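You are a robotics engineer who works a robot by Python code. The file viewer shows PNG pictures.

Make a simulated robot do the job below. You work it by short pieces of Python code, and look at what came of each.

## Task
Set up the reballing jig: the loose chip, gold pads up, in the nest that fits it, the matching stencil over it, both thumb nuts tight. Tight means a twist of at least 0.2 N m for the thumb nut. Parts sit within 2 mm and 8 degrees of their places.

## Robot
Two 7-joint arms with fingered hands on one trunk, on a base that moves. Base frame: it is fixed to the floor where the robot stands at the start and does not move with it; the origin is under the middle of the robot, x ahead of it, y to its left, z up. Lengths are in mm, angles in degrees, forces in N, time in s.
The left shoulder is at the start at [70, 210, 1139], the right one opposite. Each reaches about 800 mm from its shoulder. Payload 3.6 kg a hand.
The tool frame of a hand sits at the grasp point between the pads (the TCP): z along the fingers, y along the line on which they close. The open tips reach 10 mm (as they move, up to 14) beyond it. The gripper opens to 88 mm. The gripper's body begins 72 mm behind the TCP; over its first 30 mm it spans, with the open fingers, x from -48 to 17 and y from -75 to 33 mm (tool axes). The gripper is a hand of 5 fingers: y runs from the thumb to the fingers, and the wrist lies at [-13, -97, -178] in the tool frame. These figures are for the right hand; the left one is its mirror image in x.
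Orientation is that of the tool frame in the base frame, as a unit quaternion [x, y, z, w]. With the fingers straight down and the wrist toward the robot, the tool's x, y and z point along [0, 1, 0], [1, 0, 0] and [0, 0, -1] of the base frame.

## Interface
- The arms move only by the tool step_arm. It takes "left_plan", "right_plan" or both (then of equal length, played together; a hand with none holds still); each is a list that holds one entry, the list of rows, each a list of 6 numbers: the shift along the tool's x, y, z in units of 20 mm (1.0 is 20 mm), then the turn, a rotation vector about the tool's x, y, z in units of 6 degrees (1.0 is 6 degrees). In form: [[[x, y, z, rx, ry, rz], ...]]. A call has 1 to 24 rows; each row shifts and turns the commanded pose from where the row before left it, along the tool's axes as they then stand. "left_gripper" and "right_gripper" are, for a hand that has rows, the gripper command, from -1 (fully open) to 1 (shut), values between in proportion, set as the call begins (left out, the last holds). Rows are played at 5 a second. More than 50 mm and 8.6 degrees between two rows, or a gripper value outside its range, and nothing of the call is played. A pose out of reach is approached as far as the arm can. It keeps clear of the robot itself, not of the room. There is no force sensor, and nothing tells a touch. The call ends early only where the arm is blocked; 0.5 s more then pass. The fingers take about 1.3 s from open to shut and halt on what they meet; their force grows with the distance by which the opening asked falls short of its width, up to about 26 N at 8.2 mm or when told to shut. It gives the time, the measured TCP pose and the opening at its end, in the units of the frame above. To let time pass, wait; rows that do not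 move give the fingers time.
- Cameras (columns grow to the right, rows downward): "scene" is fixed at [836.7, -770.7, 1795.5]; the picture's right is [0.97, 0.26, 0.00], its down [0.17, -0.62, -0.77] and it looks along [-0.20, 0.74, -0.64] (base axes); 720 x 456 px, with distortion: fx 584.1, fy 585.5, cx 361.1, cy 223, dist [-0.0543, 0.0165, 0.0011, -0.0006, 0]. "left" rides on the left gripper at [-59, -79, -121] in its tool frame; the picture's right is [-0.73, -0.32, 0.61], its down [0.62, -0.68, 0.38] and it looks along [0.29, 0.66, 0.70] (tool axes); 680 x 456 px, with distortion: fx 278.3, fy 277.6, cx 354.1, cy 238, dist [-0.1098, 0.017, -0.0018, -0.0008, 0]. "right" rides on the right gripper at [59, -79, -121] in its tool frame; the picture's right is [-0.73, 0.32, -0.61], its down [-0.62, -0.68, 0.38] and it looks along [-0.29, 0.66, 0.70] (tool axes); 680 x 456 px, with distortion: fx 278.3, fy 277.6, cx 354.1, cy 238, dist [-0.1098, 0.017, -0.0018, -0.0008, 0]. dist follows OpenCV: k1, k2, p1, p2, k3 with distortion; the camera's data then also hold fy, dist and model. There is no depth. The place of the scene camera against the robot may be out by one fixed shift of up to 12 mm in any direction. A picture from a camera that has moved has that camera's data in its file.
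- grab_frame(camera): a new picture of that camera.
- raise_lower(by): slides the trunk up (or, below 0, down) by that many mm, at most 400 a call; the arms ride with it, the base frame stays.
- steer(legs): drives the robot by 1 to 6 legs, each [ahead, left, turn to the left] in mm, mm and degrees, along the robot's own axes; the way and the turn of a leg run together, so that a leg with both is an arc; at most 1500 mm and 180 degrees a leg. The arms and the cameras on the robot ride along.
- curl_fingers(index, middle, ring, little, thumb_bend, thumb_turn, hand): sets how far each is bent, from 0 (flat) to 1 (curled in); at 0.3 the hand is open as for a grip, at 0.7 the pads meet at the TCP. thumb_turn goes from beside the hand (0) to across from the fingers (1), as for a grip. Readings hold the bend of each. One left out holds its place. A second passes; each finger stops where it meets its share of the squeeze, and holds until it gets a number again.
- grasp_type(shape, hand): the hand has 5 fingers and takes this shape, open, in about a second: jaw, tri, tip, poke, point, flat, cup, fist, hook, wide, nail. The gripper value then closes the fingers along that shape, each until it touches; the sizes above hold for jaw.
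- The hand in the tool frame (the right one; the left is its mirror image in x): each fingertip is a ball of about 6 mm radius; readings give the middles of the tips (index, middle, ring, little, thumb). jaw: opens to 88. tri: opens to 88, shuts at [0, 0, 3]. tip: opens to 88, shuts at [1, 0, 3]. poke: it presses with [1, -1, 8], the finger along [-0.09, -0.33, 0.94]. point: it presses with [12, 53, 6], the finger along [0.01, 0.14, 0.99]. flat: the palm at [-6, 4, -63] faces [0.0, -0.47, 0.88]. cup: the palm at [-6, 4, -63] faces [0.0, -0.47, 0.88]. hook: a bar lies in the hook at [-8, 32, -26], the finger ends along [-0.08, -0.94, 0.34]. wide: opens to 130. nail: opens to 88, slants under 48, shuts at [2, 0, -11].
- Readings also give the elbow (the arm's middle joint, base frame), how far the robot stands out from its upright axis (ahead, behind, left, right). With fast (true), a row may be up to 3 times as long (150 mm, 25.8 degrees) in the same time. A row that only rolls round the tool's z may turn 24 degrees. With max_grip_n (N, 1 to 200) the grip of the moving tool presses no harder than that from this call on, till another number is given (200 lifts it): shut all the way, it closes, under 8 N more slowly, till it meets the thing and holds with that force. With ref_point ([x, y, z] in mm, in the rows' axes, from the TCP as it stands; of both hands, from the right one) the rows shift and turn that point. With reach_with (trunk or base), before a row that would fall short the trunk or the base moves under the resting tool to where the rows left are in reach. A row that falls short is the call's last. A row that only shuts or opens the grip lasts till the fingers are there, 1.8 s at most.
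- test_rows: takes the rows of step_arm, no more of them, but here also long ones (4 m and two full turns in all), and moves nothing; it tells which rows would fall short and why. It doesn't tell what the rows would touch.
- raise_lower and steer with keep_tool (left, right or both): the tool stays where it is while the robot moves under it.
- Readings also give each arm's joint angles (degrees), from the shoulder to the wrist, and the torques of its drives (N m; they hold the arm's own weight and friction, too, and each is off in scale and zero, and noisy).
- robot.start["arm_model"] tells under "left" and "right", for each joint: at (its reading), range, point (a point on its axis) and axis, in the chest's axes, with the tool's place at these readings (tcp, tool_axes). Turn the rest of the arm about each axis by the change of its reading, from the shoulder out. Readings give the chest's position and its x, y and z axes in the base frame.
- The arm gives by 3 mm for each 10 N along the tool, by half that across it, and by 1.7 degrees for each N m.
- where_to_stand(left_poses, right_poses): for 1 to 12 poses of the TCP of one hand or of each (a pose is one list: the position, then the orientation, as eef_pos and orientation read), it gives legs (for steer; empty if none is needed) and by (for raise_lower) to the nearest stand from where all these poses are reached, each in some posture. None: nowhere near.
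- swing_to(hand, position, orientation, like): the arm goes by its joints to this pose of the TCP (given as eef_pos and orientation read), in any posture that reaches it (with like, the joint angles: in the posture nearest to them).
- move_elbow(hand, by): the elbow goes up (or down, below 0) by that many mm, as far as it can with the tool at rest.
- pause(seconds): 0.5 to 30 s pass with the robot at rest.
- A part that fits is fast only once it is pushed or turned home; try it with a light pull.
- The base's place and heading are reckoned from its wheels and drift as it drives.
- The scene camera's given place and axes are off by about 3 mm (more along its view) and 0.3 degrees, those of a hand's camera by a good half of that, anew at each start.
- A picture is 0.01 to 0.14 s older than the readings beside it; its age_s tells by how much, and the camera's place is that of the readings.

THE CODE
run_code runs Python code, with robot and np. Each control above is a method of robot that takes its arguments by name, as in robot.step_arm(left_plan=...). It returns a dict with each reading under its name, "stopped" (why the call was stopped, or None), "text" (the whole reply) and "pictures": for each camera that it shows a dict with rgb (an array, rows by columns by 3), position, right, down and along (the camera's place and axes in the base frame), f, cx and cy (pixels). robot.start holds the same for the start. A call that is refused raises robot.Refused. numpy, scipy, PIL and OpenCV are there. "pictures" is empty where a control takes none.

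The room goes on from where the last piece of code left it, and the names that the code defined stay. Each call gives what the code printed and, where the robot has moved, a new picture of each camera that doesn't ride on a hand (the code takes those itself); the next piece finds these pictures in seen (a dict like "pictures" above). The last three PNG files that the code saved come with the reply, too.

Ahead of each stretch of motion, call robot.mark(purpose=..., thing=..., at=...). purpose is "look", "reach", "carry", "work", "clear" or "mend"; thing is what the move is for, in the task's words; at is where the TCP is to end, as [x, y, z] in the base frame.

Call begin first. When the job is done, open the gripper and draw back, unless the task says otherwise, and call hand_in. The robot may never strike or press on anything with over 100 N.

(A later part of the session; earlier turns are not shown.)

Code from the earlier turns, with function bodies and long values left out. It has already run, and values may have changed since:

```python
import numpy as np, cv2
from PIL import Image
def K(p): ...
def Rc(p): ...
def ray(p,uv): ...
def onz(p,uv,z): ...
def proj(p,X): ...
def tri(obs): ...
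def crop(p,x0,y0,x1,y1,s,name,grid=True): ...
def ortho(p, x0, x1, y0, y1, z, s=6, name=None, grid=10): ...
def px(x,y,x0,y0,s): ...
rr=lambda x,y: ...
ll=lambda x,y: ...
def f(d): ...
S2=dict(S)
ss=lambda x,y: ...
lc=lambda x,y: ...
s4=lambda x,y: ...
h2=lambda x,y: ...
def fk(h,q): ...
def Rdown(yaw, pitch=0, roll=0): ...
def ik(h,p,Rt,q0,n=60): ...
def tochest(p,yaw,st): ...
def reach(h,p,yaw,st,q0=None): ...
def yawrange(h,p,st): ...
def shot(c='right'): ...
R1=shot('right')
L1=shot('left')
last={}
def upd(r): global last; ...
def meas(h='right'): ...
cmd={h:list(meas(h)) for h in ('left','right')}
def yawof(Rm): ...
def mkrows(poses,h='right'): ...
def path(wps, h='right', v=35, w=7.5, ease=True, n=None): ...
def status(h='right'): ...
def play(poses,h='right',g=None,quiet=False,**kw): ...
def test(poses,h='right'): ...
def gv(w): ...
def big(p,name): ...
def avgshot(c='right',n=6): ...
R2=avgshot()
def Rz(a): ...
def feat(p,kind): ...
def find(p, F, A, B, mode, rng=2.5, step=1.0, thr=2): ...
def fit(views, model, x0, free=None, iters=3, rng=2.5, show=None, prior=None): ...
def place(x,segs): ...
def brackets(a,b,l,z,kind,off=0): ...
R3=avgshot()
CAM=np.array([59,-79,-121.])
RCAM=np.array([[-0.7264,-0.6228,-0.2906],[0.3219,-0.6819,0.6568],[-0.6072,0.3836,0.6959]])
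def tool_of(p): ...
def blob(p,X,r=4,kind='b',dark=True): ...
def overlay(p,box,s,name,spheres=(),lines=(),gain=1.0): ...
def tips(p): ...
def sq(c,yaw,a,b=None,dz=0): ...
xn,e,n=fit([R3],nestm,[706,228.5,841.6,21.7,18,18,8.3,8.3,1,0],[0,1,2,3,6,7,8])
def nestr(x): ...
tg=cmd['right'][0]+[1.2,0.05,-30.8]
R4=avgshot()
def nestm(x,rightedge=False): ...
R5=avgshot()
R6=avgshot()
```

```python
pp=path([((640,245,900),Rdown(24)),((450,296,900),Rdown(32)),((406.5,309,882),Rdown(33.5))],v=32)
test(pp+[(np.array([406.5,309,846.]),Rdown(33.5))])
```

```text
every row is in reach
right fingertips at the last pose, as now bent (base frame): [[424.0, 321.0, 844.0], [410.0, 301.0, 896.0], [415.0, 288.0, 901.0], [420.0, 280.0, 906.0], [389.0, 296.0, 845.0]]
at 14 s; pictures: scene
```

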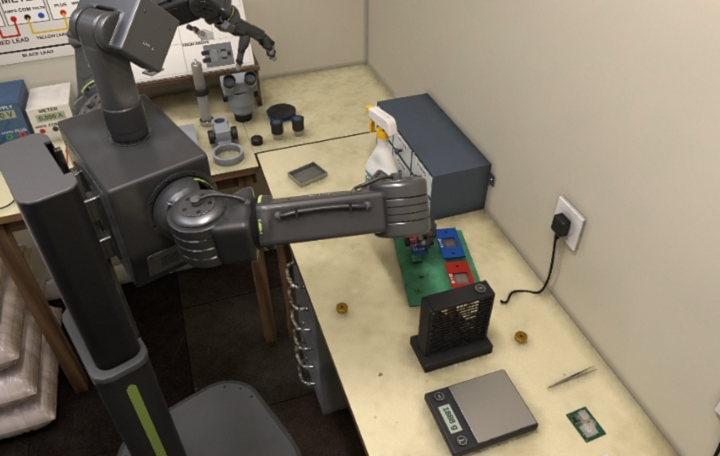

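```python
r=play(path([((640,245,900),Rdown(24)),((428,294,895),Rdown(33.5))],v=32));print(r['right_joint angles'])
R7=avgshot();L7=avgshot('left');big(R7,'r.png');print(tool_of(R7)[0],tool_of(R7)[1][:,2])
ortho(R7,350,470,240,380,845,8,'a.png',10);
```

```text
t 17.2 stop None pos [430.8 292.4 895.9] cmd [428. 294. 895.] yaw 33.1 roterr [-0.01 -0.26 -0.37] w 0.0 tips [1.2, 2.9, 3.2] [-0.9, -4.7, 1.6]
[98.2, -4.6, -120.4, 100.7, 61.7, -81.4, 133.2]
[430.06 293.79 897.07] [ 0. -0. -1.]
at 17 s; pictures: scene, r.png, a.png
```

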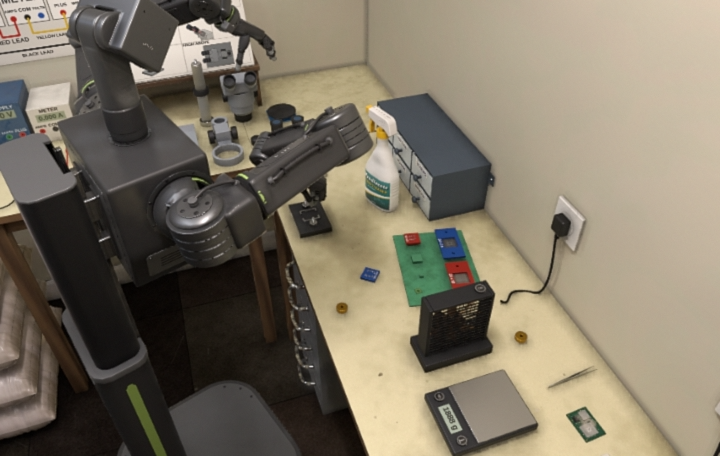

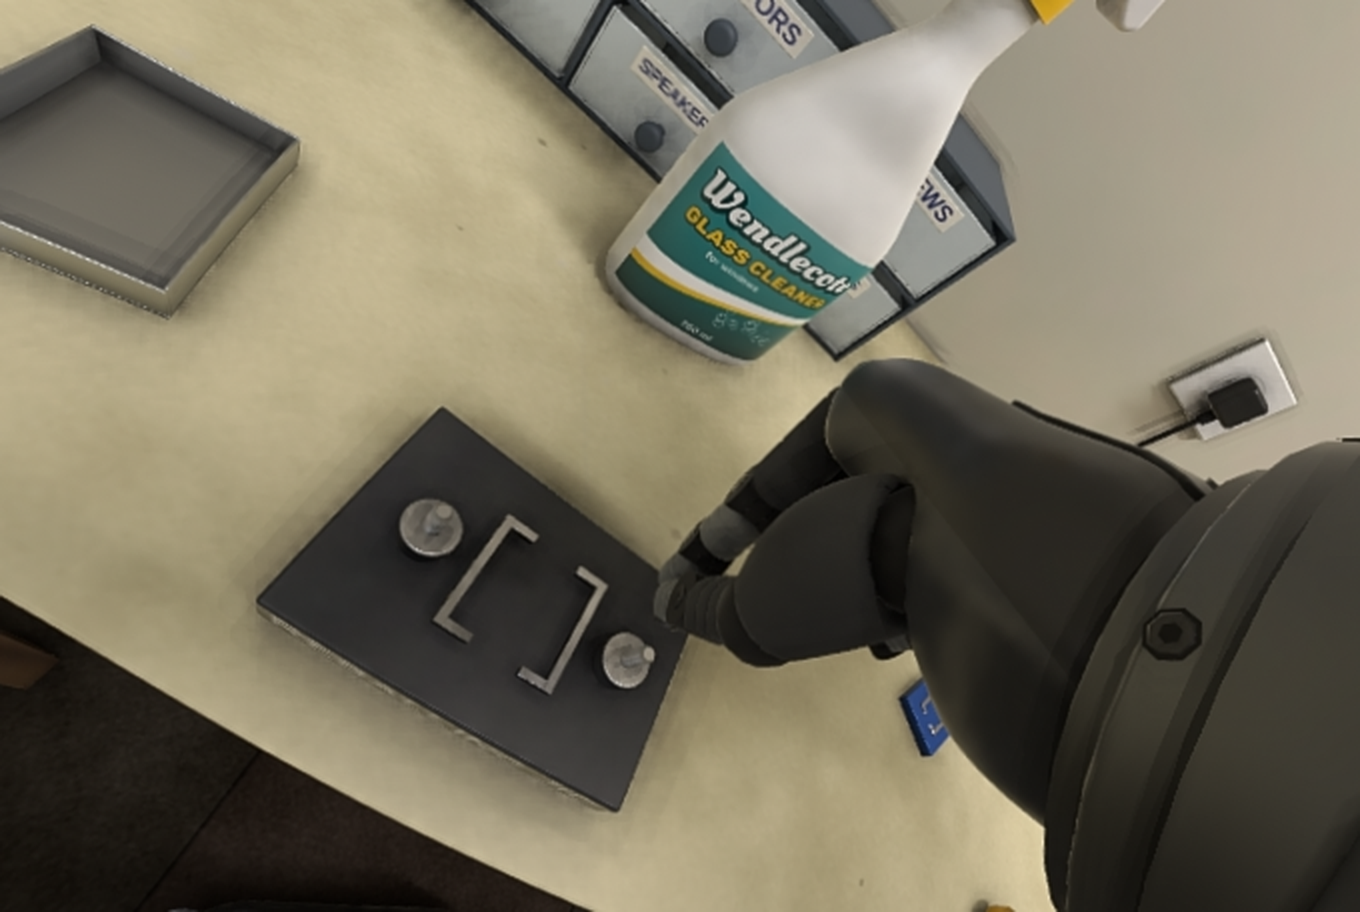

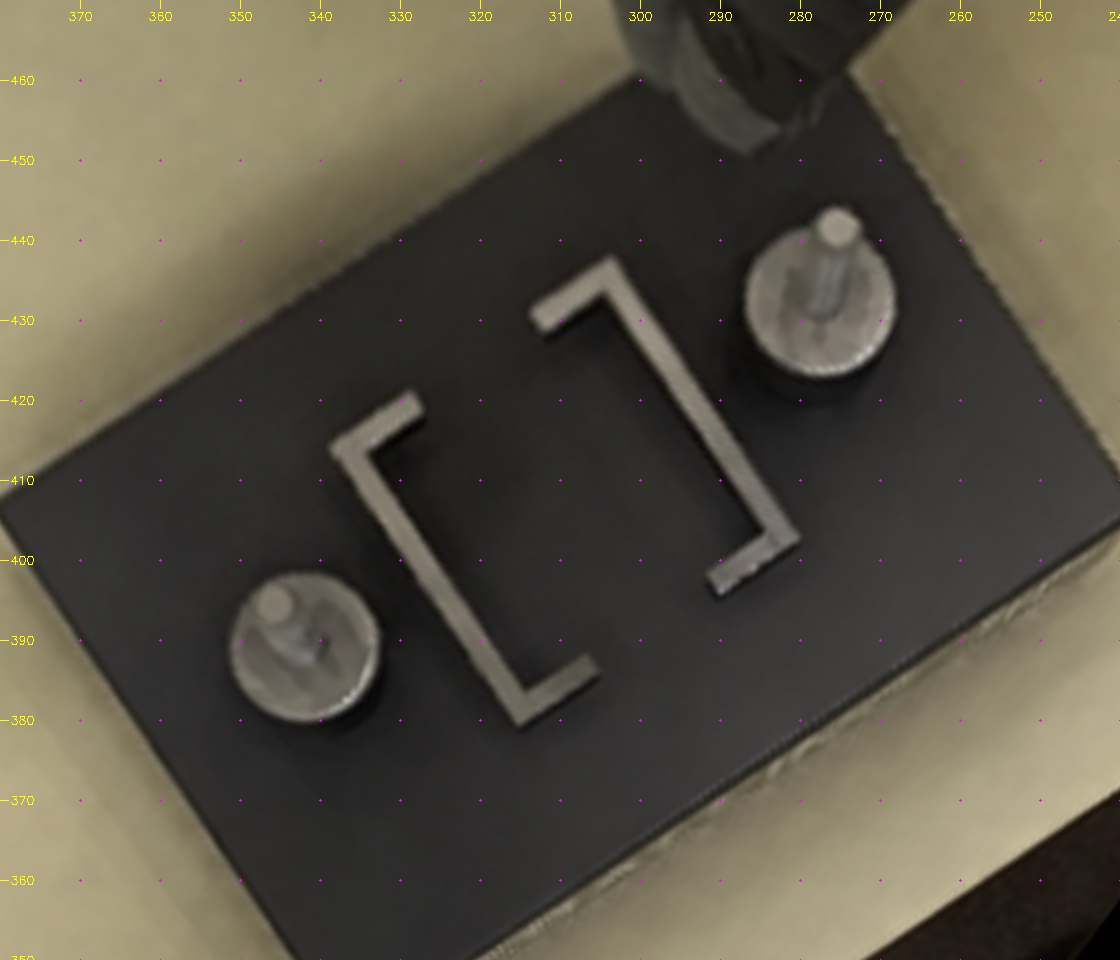

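```python
S3=avgshot('scene');S3['position']=S2['position']
print(onz(S3,(370.3,273.5),830),onz(R7,h2(935,715),830))
a=ortho(S3,560,660,100,220,830,6,None,10);b=ortho(R7,560,660,100,220,830,6,None,10)
Image.fromarray(np.hstack([a,b])).save('a.png')
crop(S3,355,260,385,288,24,'b.png')
crop(R2,110,140,410,450,3,'c.png');
```

```text
[606.62 155.97 830.  ] [607.02 155.25 830.  ]
at 17 s; pictures: a.png, b.png, c.png
```

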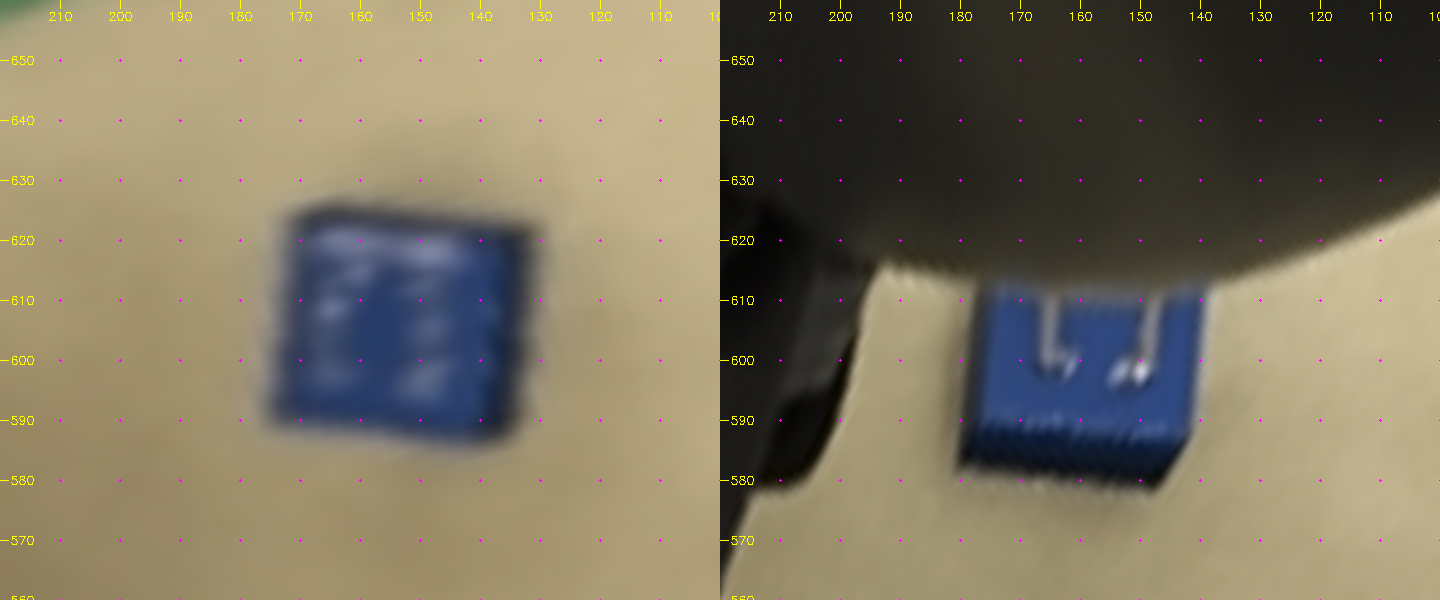

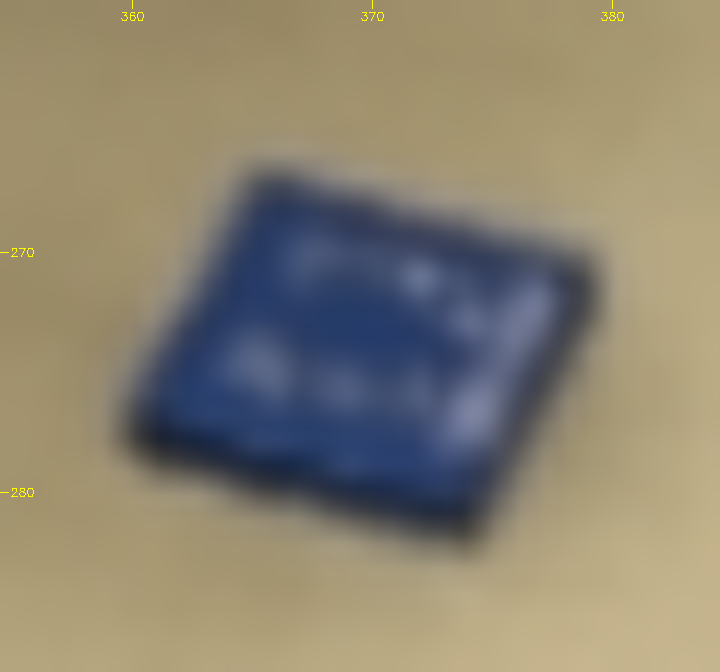

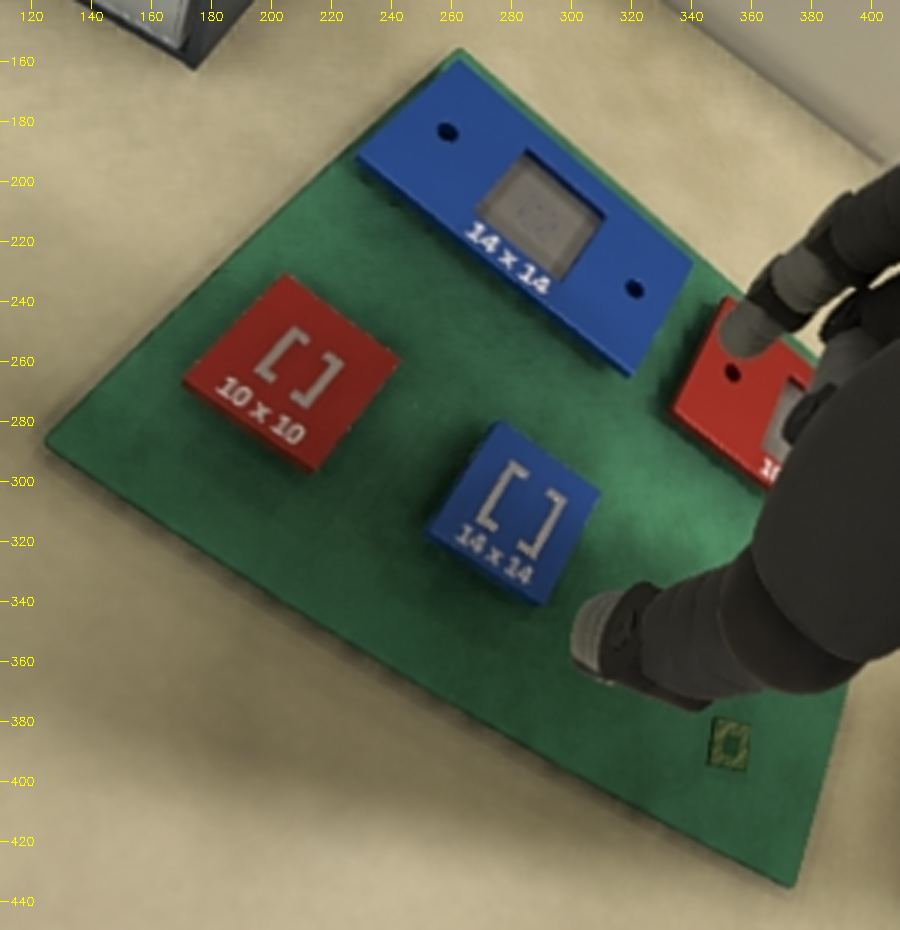

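```python
pp=path([((520,225,895),Rdown(14)),((605.5,156.5,862),Rdown(-5.5))],v=36)
t_=robot.test_rows(right_plan=[mkrows(pp+[(np.array([605.5,156.5,822.]),Rdown(-5.5))])])['text'];print(t_)
if t_.startswith('every row'):
    robot.mark(purpose='mend',thing='nest',at=[606,156,828])
    r=upd(robot.grasp_type(shape='nail',hand='right'));print(r['right_fingertips'],r['right_bend'])
    r=play(pp,g=gv(46));print(r['right_fingertips'],r['right_joint angles'],r['right_bend'])
    R8=avgshot();big(R8,'r.png');print(tool_of(R8)[0])
    overlay(R8,(265,225,405,385),6,'a.png',tips(R8),[sq([606.5,156.5,830],-5.5,18)],1.5);
```

```text
every row is in reach
right fingertips at the last pose, as now bent (base frame): [[610.0, 156.0, 820.0], [603.0, 149.0, 868.0], [598.0, 135.0, 873.0], [597.0, 126.0, 878.0], [601.0, 155.0, 821.0]]
[[-0.7, 46.4, 2.7], [-7.7, -3.9, -40.1], [-21.3, -5.0, -47.4], [-31.5, -6.9, -54.2], [-0.1, -48.2, 2.4]] [0.32, 0.93, 0.96, 0.98, 0.32, 0.98]
t 20.5 stop None pos [606.3 158.  863.4] cmd [605.5 156.5 862. ] yaw -5.8 roterr [ 0.    0.   -0.25] w 46.1 tips [1.1, 29.0, -11.4] [-0.1, -29.9, -11.0]
[[1.1, 29.0, -11.4], [-7.0, -2.6, -39.0], [-21.2, -5.8, -46.3], [-29.9, -6.7, -52.1], [-0.1, -29.9, -11.0]] [104.5, 16.6, -139.3, 114.4, 67.7, -77.8, 161.1] [0.56, 0.93, 0.95, 0.96, 0.38, 1.0]
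[605.45 157.7  862.94]
at 20 s; pictures: scene, r.png, a.png
```

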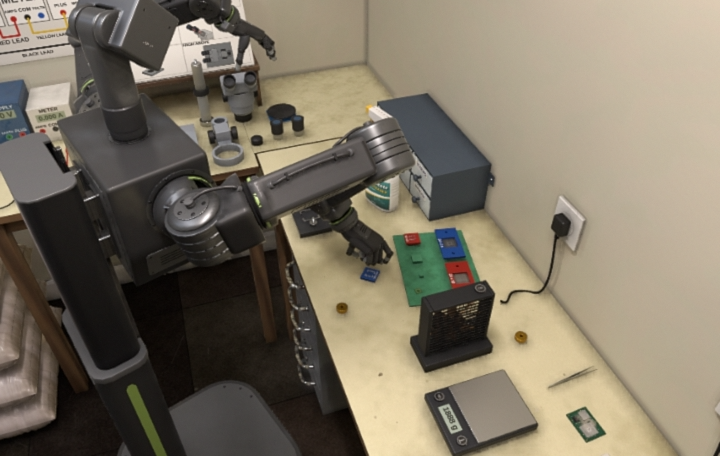

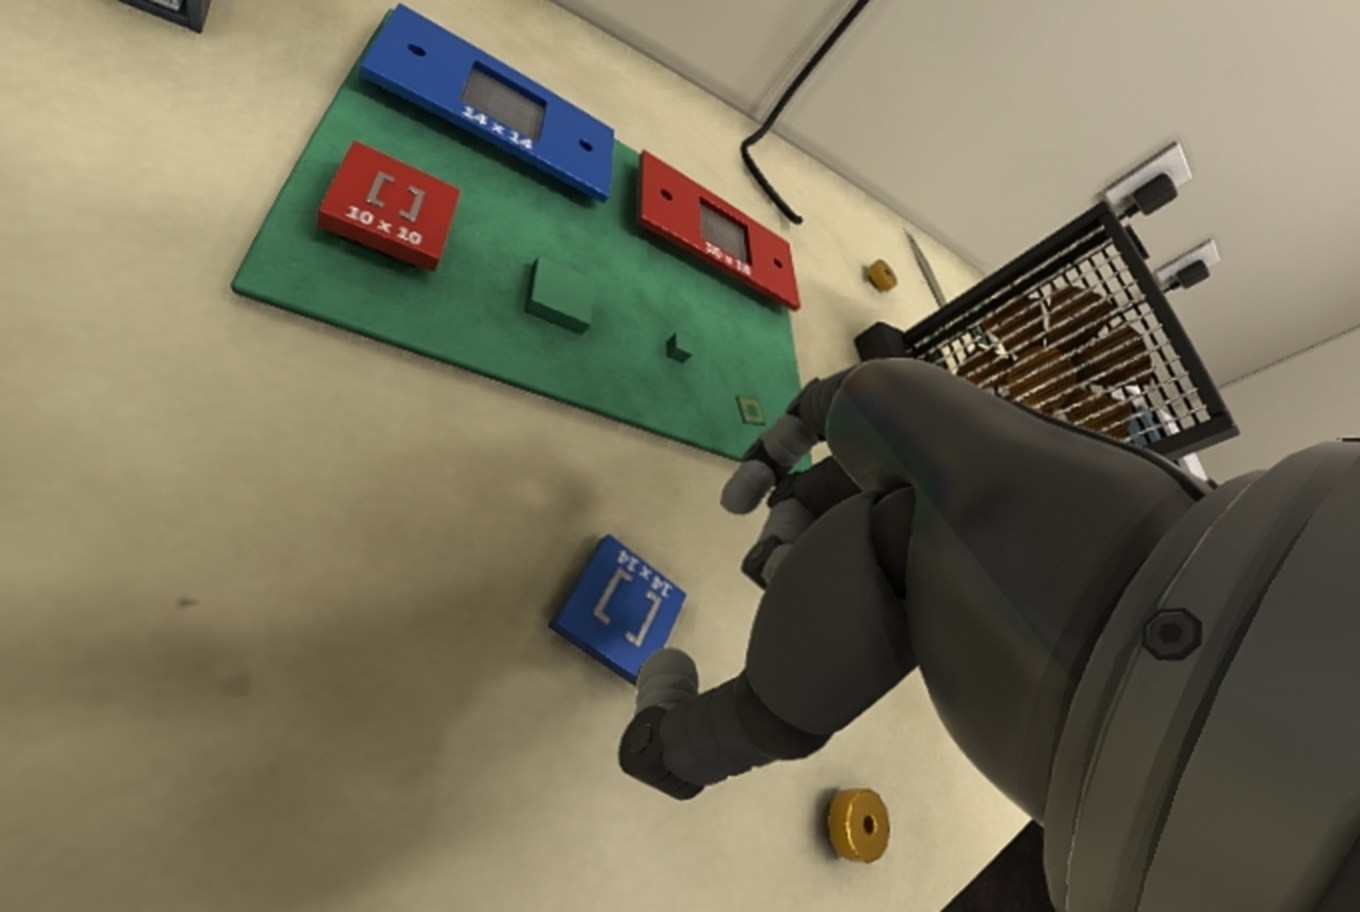

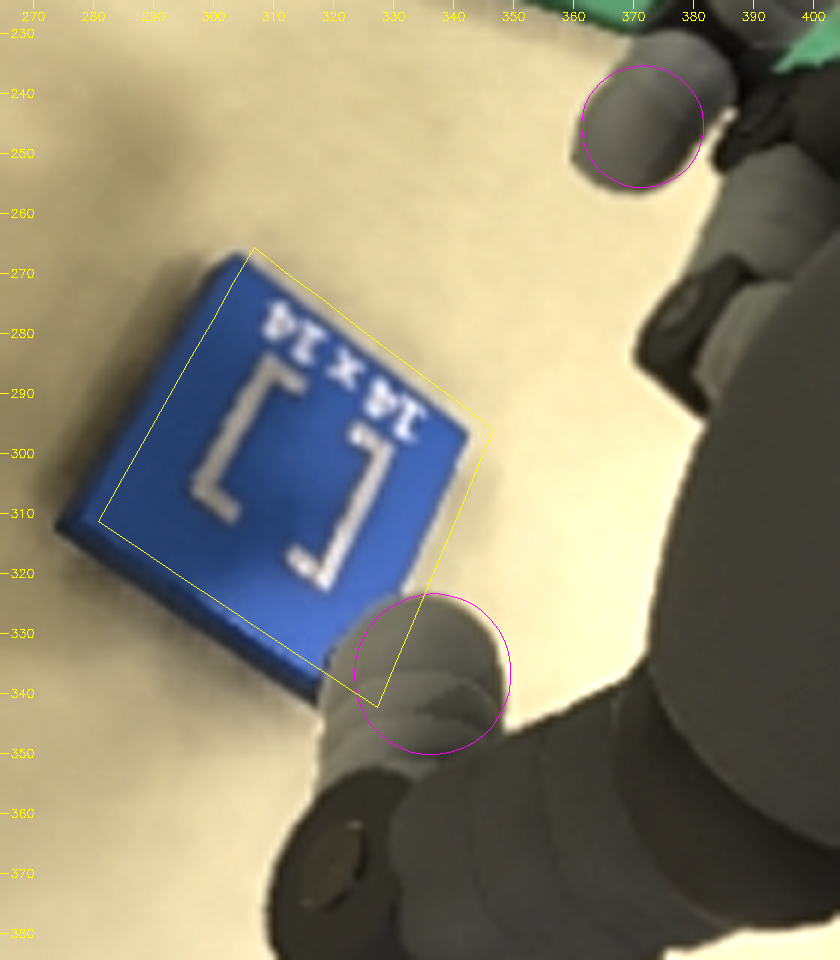

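```python
def redn(x):
    a=x[4]
    return place(x,[((a,-a+2,0),(a,a-2,0),'r',1),((a-2,a,0),(-a+2,a,0),'r',1),((-a,a-2,0),(-a,-a+2,0),'r',1),((-a+2,-a,0),(a-2,-a,0),'r',1)]+brackets(x[5],x[5],3.3,x[6],'g',0))
VS={'R1':R1,'R2':R2,'R3':R3,'R4':R4,'R5':R5,'R8':R8}
obs={}
for k,p in VS.items():
    x,e,n=fit([p],redn,[679,288,841.6,21.6,18,6.3,.7],[0,1,3,4,5],rng=3.5,iters=4)
    hl=[blob(p,X,{'R1':4,'R2':6,'R8':6}.get(k,7)) for X in ((755.5,332.5,840),(782.5,262,840))]
    H=[onz(p,u,840) for u in hl]
    print(k,x,round(e,2),H[0],H[1],np.linalg.norm(H[0]-H[1]).round(2))
    obs[k]={'rn':proj(p,x[:3]+np.array([0,0,0]))[0],'hL':hl[0],'hR':hl[1]}
    for i,c in enumerate([(1,1),(1,-1),(-1,1),(-1,-1)]): obs[k]['rc%d'%i]=proj(p,x[:3]+Rz(x[3])@np.array([c[0]*x[4],c[1]*x[4],0]))[0]
for f in obs['R1']: print(f,*tri([(VS[k],obs[k][f]) for k in VS]))
```

```text
R1 [678.36 286.85 841.6   20.79  18.08   6.28   0.7 ] 0.22 [754.32 330.95 840.  ] [782.02 260.51 840.  ] 75.69
R2 [680.3  288.96 841.6   21.37  18.08   6.35   0.7 ] 0.18 [756.85 333.62 840.  ] [784.46 263.02 840.  ] 75.81
R3 [679.34 288.36 841.6   21.51  18.04   6.32   0.7 ] 0.21 [755.57 332.84 840.  ] [783.14 262.51 840.  ] 75.54
R4 [678.49 287.95 841.6   21.33  17.95   6.3    0.7 ] 0.23 [754.43 332.09 840.  ] [781.8  262.04 840.  ] 75.21
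R5 [678.59 289.03 841.6   21.31  17.91   6.3    0.7 ] 0.26 [754.31 333.01 840.  ] [781.76 263.23 840.  ] 74.99
R8 [678.17 289.71 841.6   21.63  18.12   6.3    0.7 ] 0.34 [753.81 333.76 840.  ] [781.16 263.8  840.  ] 75.11
rn [679.   288.53 841.39] [1.71, 1.36, 0.43, 0.59, 0.63, 1.42]
hL [754.77 332.65 840.16] [1.72, 1.66, 0.47, 0.57, 0.6, 1.46]
hR [783.23 262.59 839.33] [2.13, 1.43, 0.45, 0.58, 0.75, 1.56]
rc0 [689.11 311.82 841.63] [1.64, 1.38, 0.36, 0.63, 0.53, 1.61]
rc1 [702.33 278.26 841.47] [1.94, 1.38, 0.42, 0.59, 0.74, 1.42]
rc2 [655.7  298.85 841.15] [1.51, 1.3, 0.42, 0.58, 0.52, 1.43]
rc3 [668.97 265.2  840.9 ] [1.8, 1.29, 0.48, 0.55, 0.72, 1.23]
at 20 s; pictures: none, as the robot has not moved
```

```python
def nestm(x):
    a=18
    return place(x,[((a,-a+2,0),(a,a-2,0),'r',1 if False else -1),((a-2,a,0),(-a+2,a,0),'b',1),((-a,a-2,0),(-a,-2,0),'b',1),((-a+16,-a,0),(a-2,-a,0),'r',-1)]+brackets(x[4],x[4],3.8,x[5],'r',0))
xn,e,n=fit([R8],nestm,[605.8,158,830.5,-5.5,8.33,.8],[0,1,2,3,4,5],show='a.png',rng=3.5,iters=4);print(xn,e,n)
xn2,e,n=fit([R8],nestm,[605.8,158,831,-5.5,8.33,.8],[0,1,3,4,5],rng=3.5,iters=4);print(xn2,e,n)
for k,(a,b) in {'mat nearL':((126.5*2,287*2+0),(233,289))}.items():
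    print(k,tri([(R2,h2(250,574)),(R3,h2(232,550)),(R8,h2(233,288)),(R1,h2(426,633))]))
print('speck',tri([(R2,h2(50,871)),(R8,h2(188,602)),(R1,h2(314,707)),(R7,h2(861,882))]))
```

```text
[607.01 157.19 826.22  -6.19   8.44   1.02] 0.16709255145741228 128
[604.62 158.9  831.    -6.59   8.23   0.39] 0.7193671680296114 126
mat nearL (array([627.66, 302.6 , 824.83]), [1.86, 0.45, 1.36, 2.44])
speck (array([531.42, 230.44, 866.37]), [40.8, 23.26, 28.53, 90.87])
at 20 s; pictures: a.png
```

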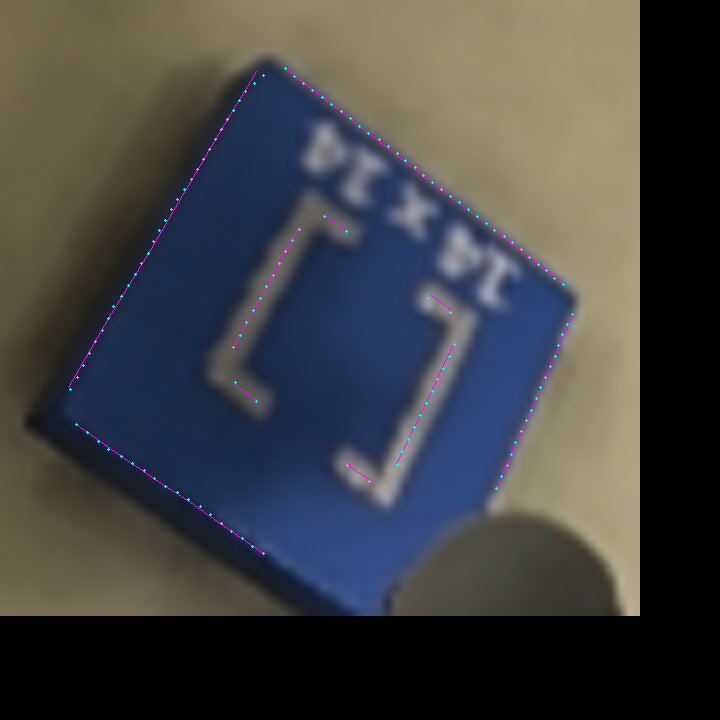

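```python
tg=cmd['right'][0]+[0.7,-0.2,0];tg[2]=817.5
r=play(path([(tg,Rdown(-5.9))],v=14));print(r['right_fingertips'],r['right_joint torques'],r['right_bend'])
R9=avgshot();print(tool_of(R9)[0])
overlay(R9,(290,215,420,395),5,'a.png',tips(R9),[sq([605.8,158,828.7],-6.2,18)],1.5);
```

```text
t 22.0 stop None pos [607.1 155.9 818.9] cmd [606.2 156.3 817.5] yaw -5.8 roterr [-0.09 -0.08  0.15] w 46.1 tips [1.1, 29.0, -11.4] [-0.1, -29.9, -11.0]
[[1.1, 29.0, -11.4], [-7.0, -2.6, -39.0], [-21.2, -5.8, -46.3], [-29.9, -6.7, -52.1], [-0.1, -29.9, -11.0]] [12.44, -0.9, 4.37, 0.24, -0.28, -0.38, 0.05] [0.56, 0.93, 0.95, 0.96, 0.38, 1.0]
[606.91 156.38 819.82]
at 22 s; pictures: scene, a.png
```

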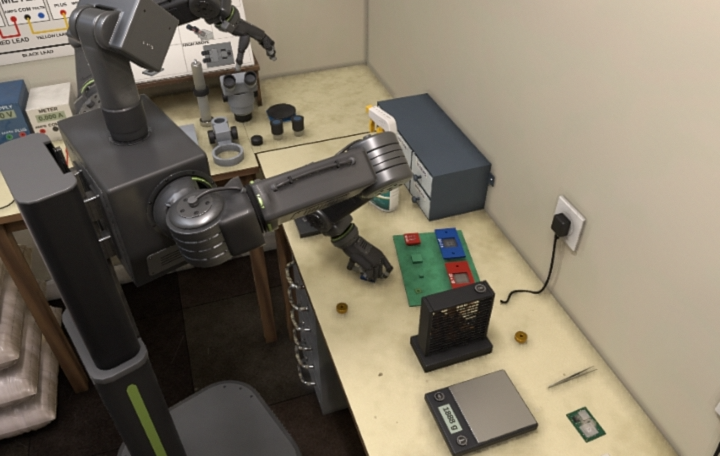

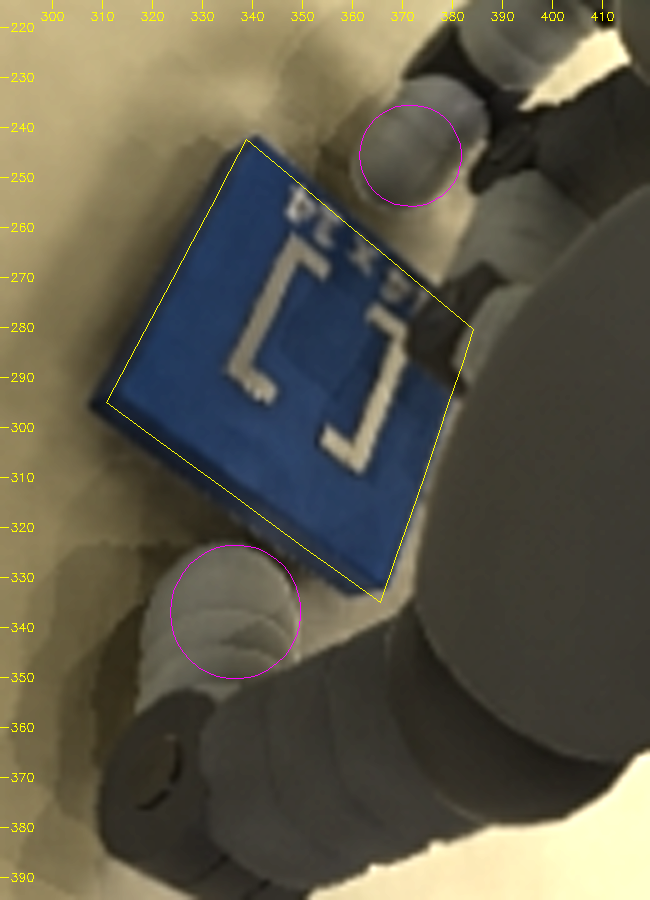

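```python
def astool(p):
    # same picture, camera placed in the tool frame turned so that z is up: x = tool y, y = tool x
    F=np.array([[0,1,0],[1,0,0],[0,0,-1.]]);q=dict(p);M=F@RCAM
    q['position']=F@CAM;q['right'],q['down'],q['along']=M[:,0],M[:,1],M[:,2];return q
def brk(x): return place(x,brackets(8.32,8.32,3.8,1.0,'r'))
print(*fit([astool(R9)],brk,[-.5,1.5,9.5,0],rng=3.5,iters=4))
r=play([(cmd['right'][0]+[0,0,-2.5],cmd['right'][1])]);print(r['right_fingertips'],r['right_joint torques'],r['right_bend'])
R10=avgshot();print(tool_of(R10)[0])
print(*fit([astool(R10)],brk,[-.5,1.5,11,0],rng=3.5,iters=4))
for p in (R9,R10): print(*fit([astool(p)],brk,[-.5,1.5,10,0],[0,1,3],rng=4.5,iters=4))
Image.fromarray(np.hstack([overlay(p,(290,215,420,395),5,None,tips(p),[],1.5) for p in (R9,R10)])).save('a.png')
```

```text
[-0.09  1.06  9.37 -0.2 ] 0.15112120939008333 30
t 22.6 stop None pos [606.6 155.8 817.1] cmd [606.2 156.3 815. ] yaw -5.8 roterr [-0.01 -0.16  0.15] w 46.1 tips [1.1, 29.0, -11.4] [-0.1, -29.9, -11.0]
[[1.1, 29.0, -11.4], [-7.0, -2.6, -39.0], [-21.2, -5.8, -46.3], [-29.9, -6.7, -52.1], [-0.1, -29.9, -11.0]] [12.39, -0.14, 4.04, -0.45, -0.27, -0.3, 0.06] [0.56, 0.93, 0.95, 0.96, 0.38, 1.0]
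[607.62 157.26 816.04]
[ 0.24  0.52 11.13 -0.09] 0.27141285084333017 30
[-0.53  1.4  10.   -0.36] 0.16263108396850862 30
[ 1.06 -0.07 10.    0.17] 0.2935646846618123 30
at 23 s; pictures: scene, a.png
```

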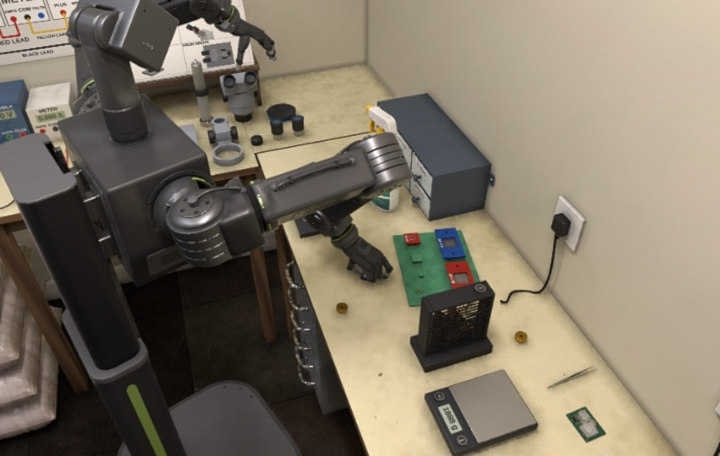

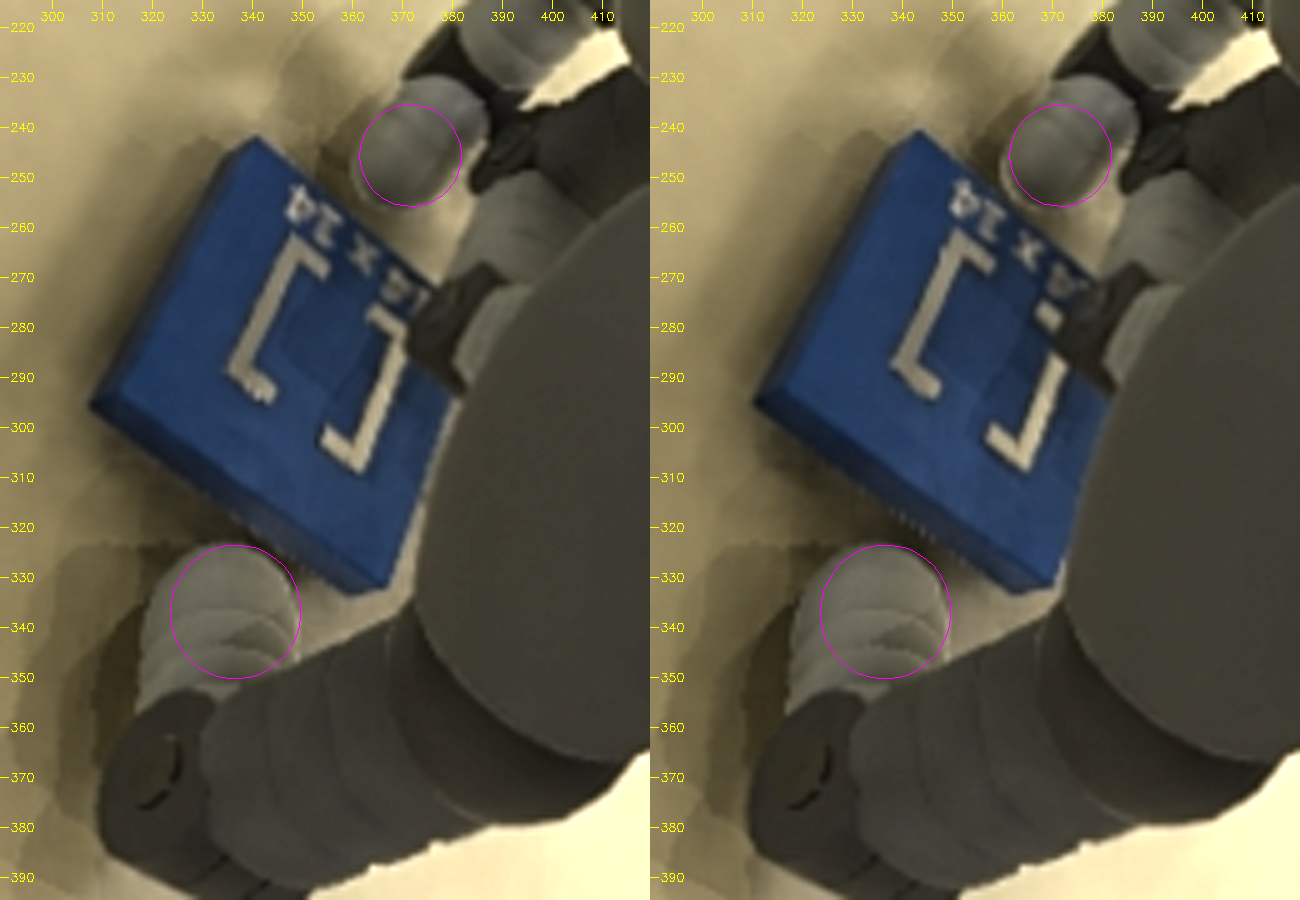

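```python
r=play([(cmd['right'][0]+[0,0,-2.5],cmd['right'][1])]);print(r['right_fingertips'],r['right_joint torques'],r['right_bend'])
R11=avgshot();print(tool_of(R11)[0])
def brkL(x): return place(x,brackets(8.32,8.32,3.8,1.0,'r')[:3]+brackets(8.32,8.32,3.8,1.0,'r')[5:])
for p,g in ((R9,(-.5,1.4)),(R10,(1,0)),(R11,(2,-1))): print(*fit([astool(p)],brkL,[*g,10,0],[0,1],rng=3,iters=4))
Image.fromarray(np.hstack([overlay(p,(290,215,420,395),5,None,tips(p),[],1.5) for p in (R10,R11)])).save('a.png')
```

```text
t 23.4 stop None pos [606.3 156.  816.8] cmd [606.2 156.3 812.5] yaw -5.8 roterr [0.09 0.08 0.15] w 46.0 tips [1.1, 29.0, -11.4] [-0.1, -29.9, -11.0]
[[1.1, 29.0, -11.4], [-7.0, -2.6, -39.0], [-21.2, -5.8, -46.3], [-29.9, -6.7, -52.1], [-0.1, -29.9, -11.0]] [10.68, 0.53, 2.73, 0.54, -0.03, 0.04, 0.02] [0.56, 0.93, 0.95, 0.96, 0.38, 1.0]
[606.86 155.82 816.55]
[-0.53  1.35 10.    0.  ] 0.16792241273390804 17
[ 1.05  0.   10.    0.  ] 0.17013186739856326 17
[ 1.59 -0.4  10.    0.  ] 0.15314115675867046 17
at 23 s; pictures: scene, a.png
```

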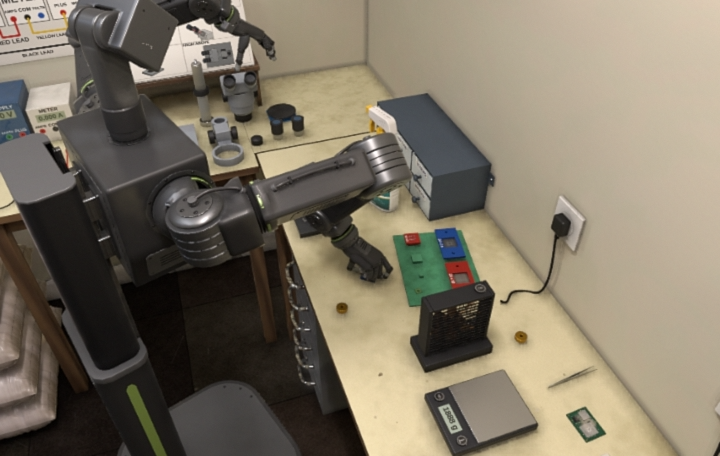

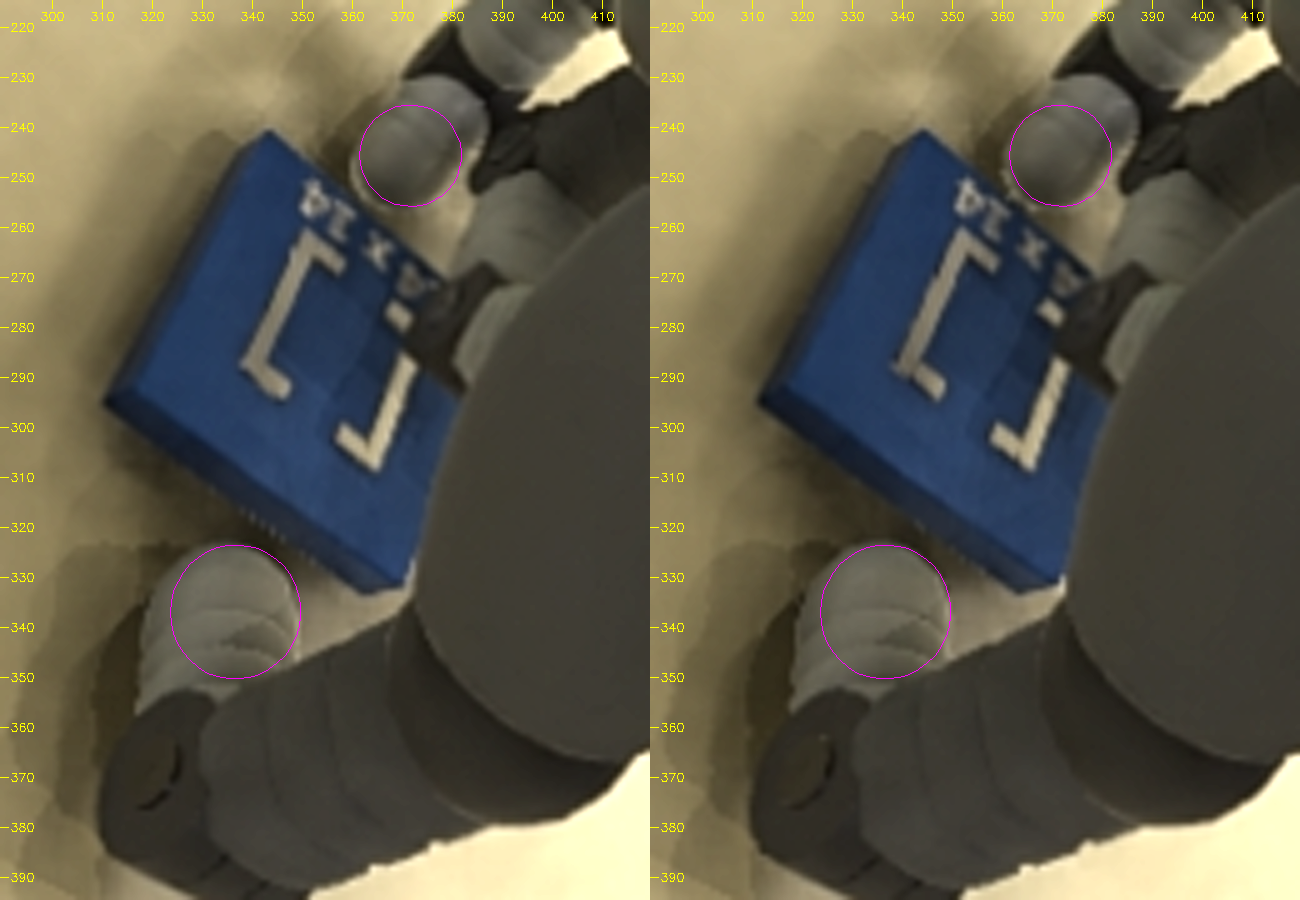

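```python
r=play([(cmd['right'][0]+[0,0,1.0],cmd['right'][1])],g=1,max_grip_n=6)
r=play([tuple(cmd['right'])],g=1)
R12=avgshot()
r=play([(cmd['right'][0]+[0,0,8*i],cmd['right'][1]) for i in (1,2,3)])
R13=avgshot()
for p in (R12,R13): print(*fit([astool(p)],brkL,[0.5,.5,11.5,0],[0,1,3],rng=4,iters=4))
Image.fromarray(np.hstack([overlay(p,(290,215,420,395),5,None,tips(p),[],1.5) for p in (R12,R13)])).save('a.png')
```

```text
t 24.3 stop None pos [606.4 154.9 815.6] cmd [606.2 156.3 813.5] yaw -5.8 roterr [-0.01 -0.16  0.15] w 35.3 tips [1.8, 22.7, -11.7] [0.7, -24.2, -11.1]
t 25.2 stop None pos [606.8 155.6 815.9] cmd [606.2 156.3 813.5] yaw -5.8 roterr [-0.01 -0.16  0.15] w 31.2 tips [1.6, 20.2, -10.6] [1.6, -22.7, -11.4]
t 26.4 stop None pos [606.9 155.1 840.1] cmd [606.2 156.3 837.5] yaw -5.8 roterr [0.   0.   0.15] w 30.9 tips [0.8, 21.0, -11.0] [1.6, -22.7, -11.4]
[-2.01  1.11 11.5  -0.18] 0.13034041788037043 17
[-1.99  1.32 11.5  -0.12] 0.30735453513497274 17
at 26 s; pictures: scene, a.png
```

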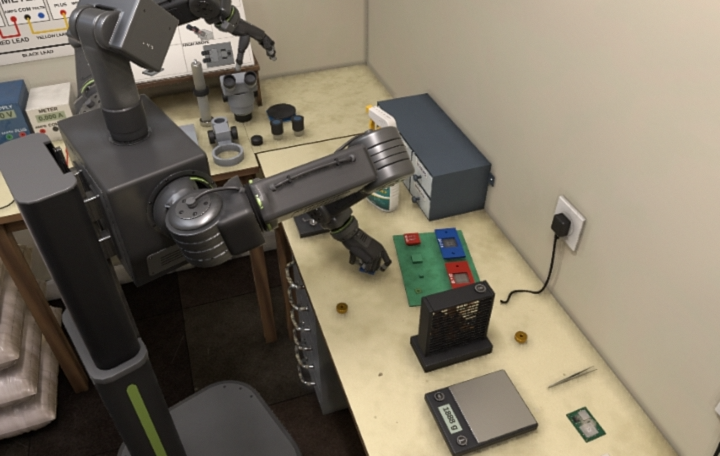

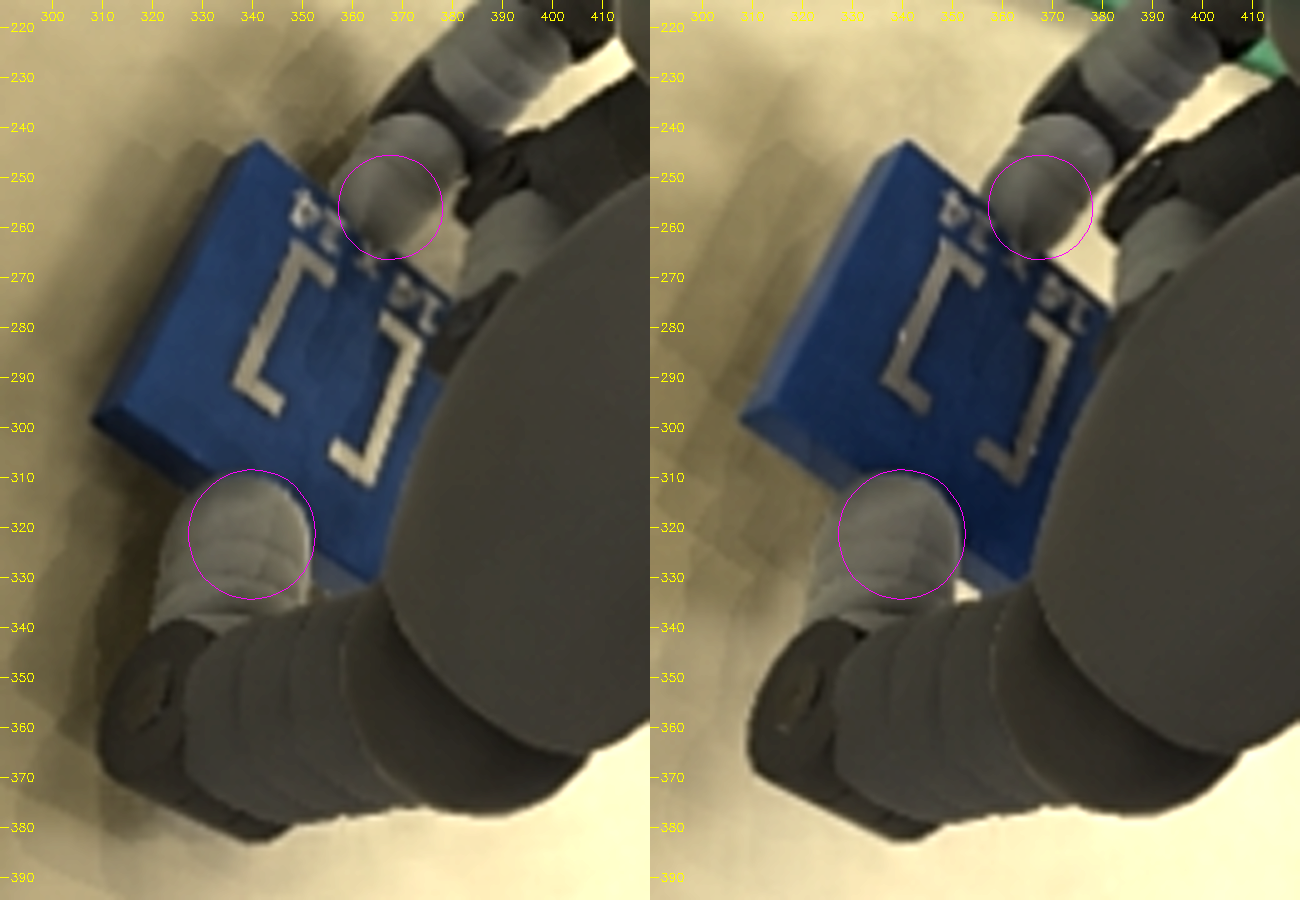

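```python
def circ(c,rad,kind,mode,a0=0,a1=360,n=16):
    t=np.radians(np.linspace(a0,a1,n+1));P=np.array(c)+rad/np.cos((t[1]-t[0])/2)*np.c_[np.cos(t),np.sin(t),0*t]
    return [(P[i]*.75+P[i+1]*.25,P[i]*.25+P[i+1]*.75,kind,mode) for i in range(n)]
def walls(a,z,w=1.5,l=11):
    s=[]
    for e,m in ((a+w,1),(a-w,-1)):
        for sy in (1,-1):
            s.append(((sy*(a-3),sy*e,z),(-sy*(a-3),sy*e,z),'gray',m))
            for sx in (1,-1):
                A,B=(sx*e,sy*(a-3),z),(sx*e,sy*l,z)
                s.append((A,B,'gray',m) if sx*sy<0 else (B,A,'gray',m))
    return s
def jigm(x):
    # x,y,z wall top,yaw,wall half,wall half width,collar dz,collar r,half spacing
    s=walls(x[4],0,x[5])
    s+=circ((0,x[8],x[6]),x[7],'gray',1,60,290,10)+circ((0,-x[8],x[6]),x[7],'gray',1,20,290,10)
    return place(x,s)
xj,e,n=fit([R7],jigm,[408.3,309.2,844.5,33.6,20,1.5,4,9,38],[0,1,2,3,4,5,6,7],show='a.png');print(xj,e,n)
xj2,e,n=fit([R7,L1],lambda x:place(x,brackets(x[4],x[4],9,0,'gray')[:3]),[408.3,309.2,844.5,33.6,20],[0,1,2,4]);print(xj2,e,n)
cL=xj[:3]+Rz(xj[3])@[0,38,0];cR=xj[:3]-Rz(xj[3])@[0,38,0];print(cL,cR)
def vline(p,uv,c):
    o,d=ray(p,uv);t=(c[:2]-o[:2])@d[:2]/(d[:2]@d[:2]);return o+t*d
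print('stud tops',vline(R7,proj(R7,[441.5,275.2,845])[0],cR),vline(R7,proj(R7,[394.6,345.6,845])[0],cL))
crop(R7,120,190,350,415,5,'b.png')
crop(R8,150,60,320,180,8,'c.png');
```

```text
[409.04 309.45 843.7   33.82  19.82   1.55   5.02   9.    38.  ] 0.10373950232436788 212
[405.48 308.69 851.34  33.6   19.  ] 0.5417350092043449 89
[387.88 341.02 843.7 ] [430.19 277.88 843.7 ]
stud tops [430.16 277.76 862.75] [388.   340.86 862.98]
at 26 s; pictures: a.png, b.png, c.png
```

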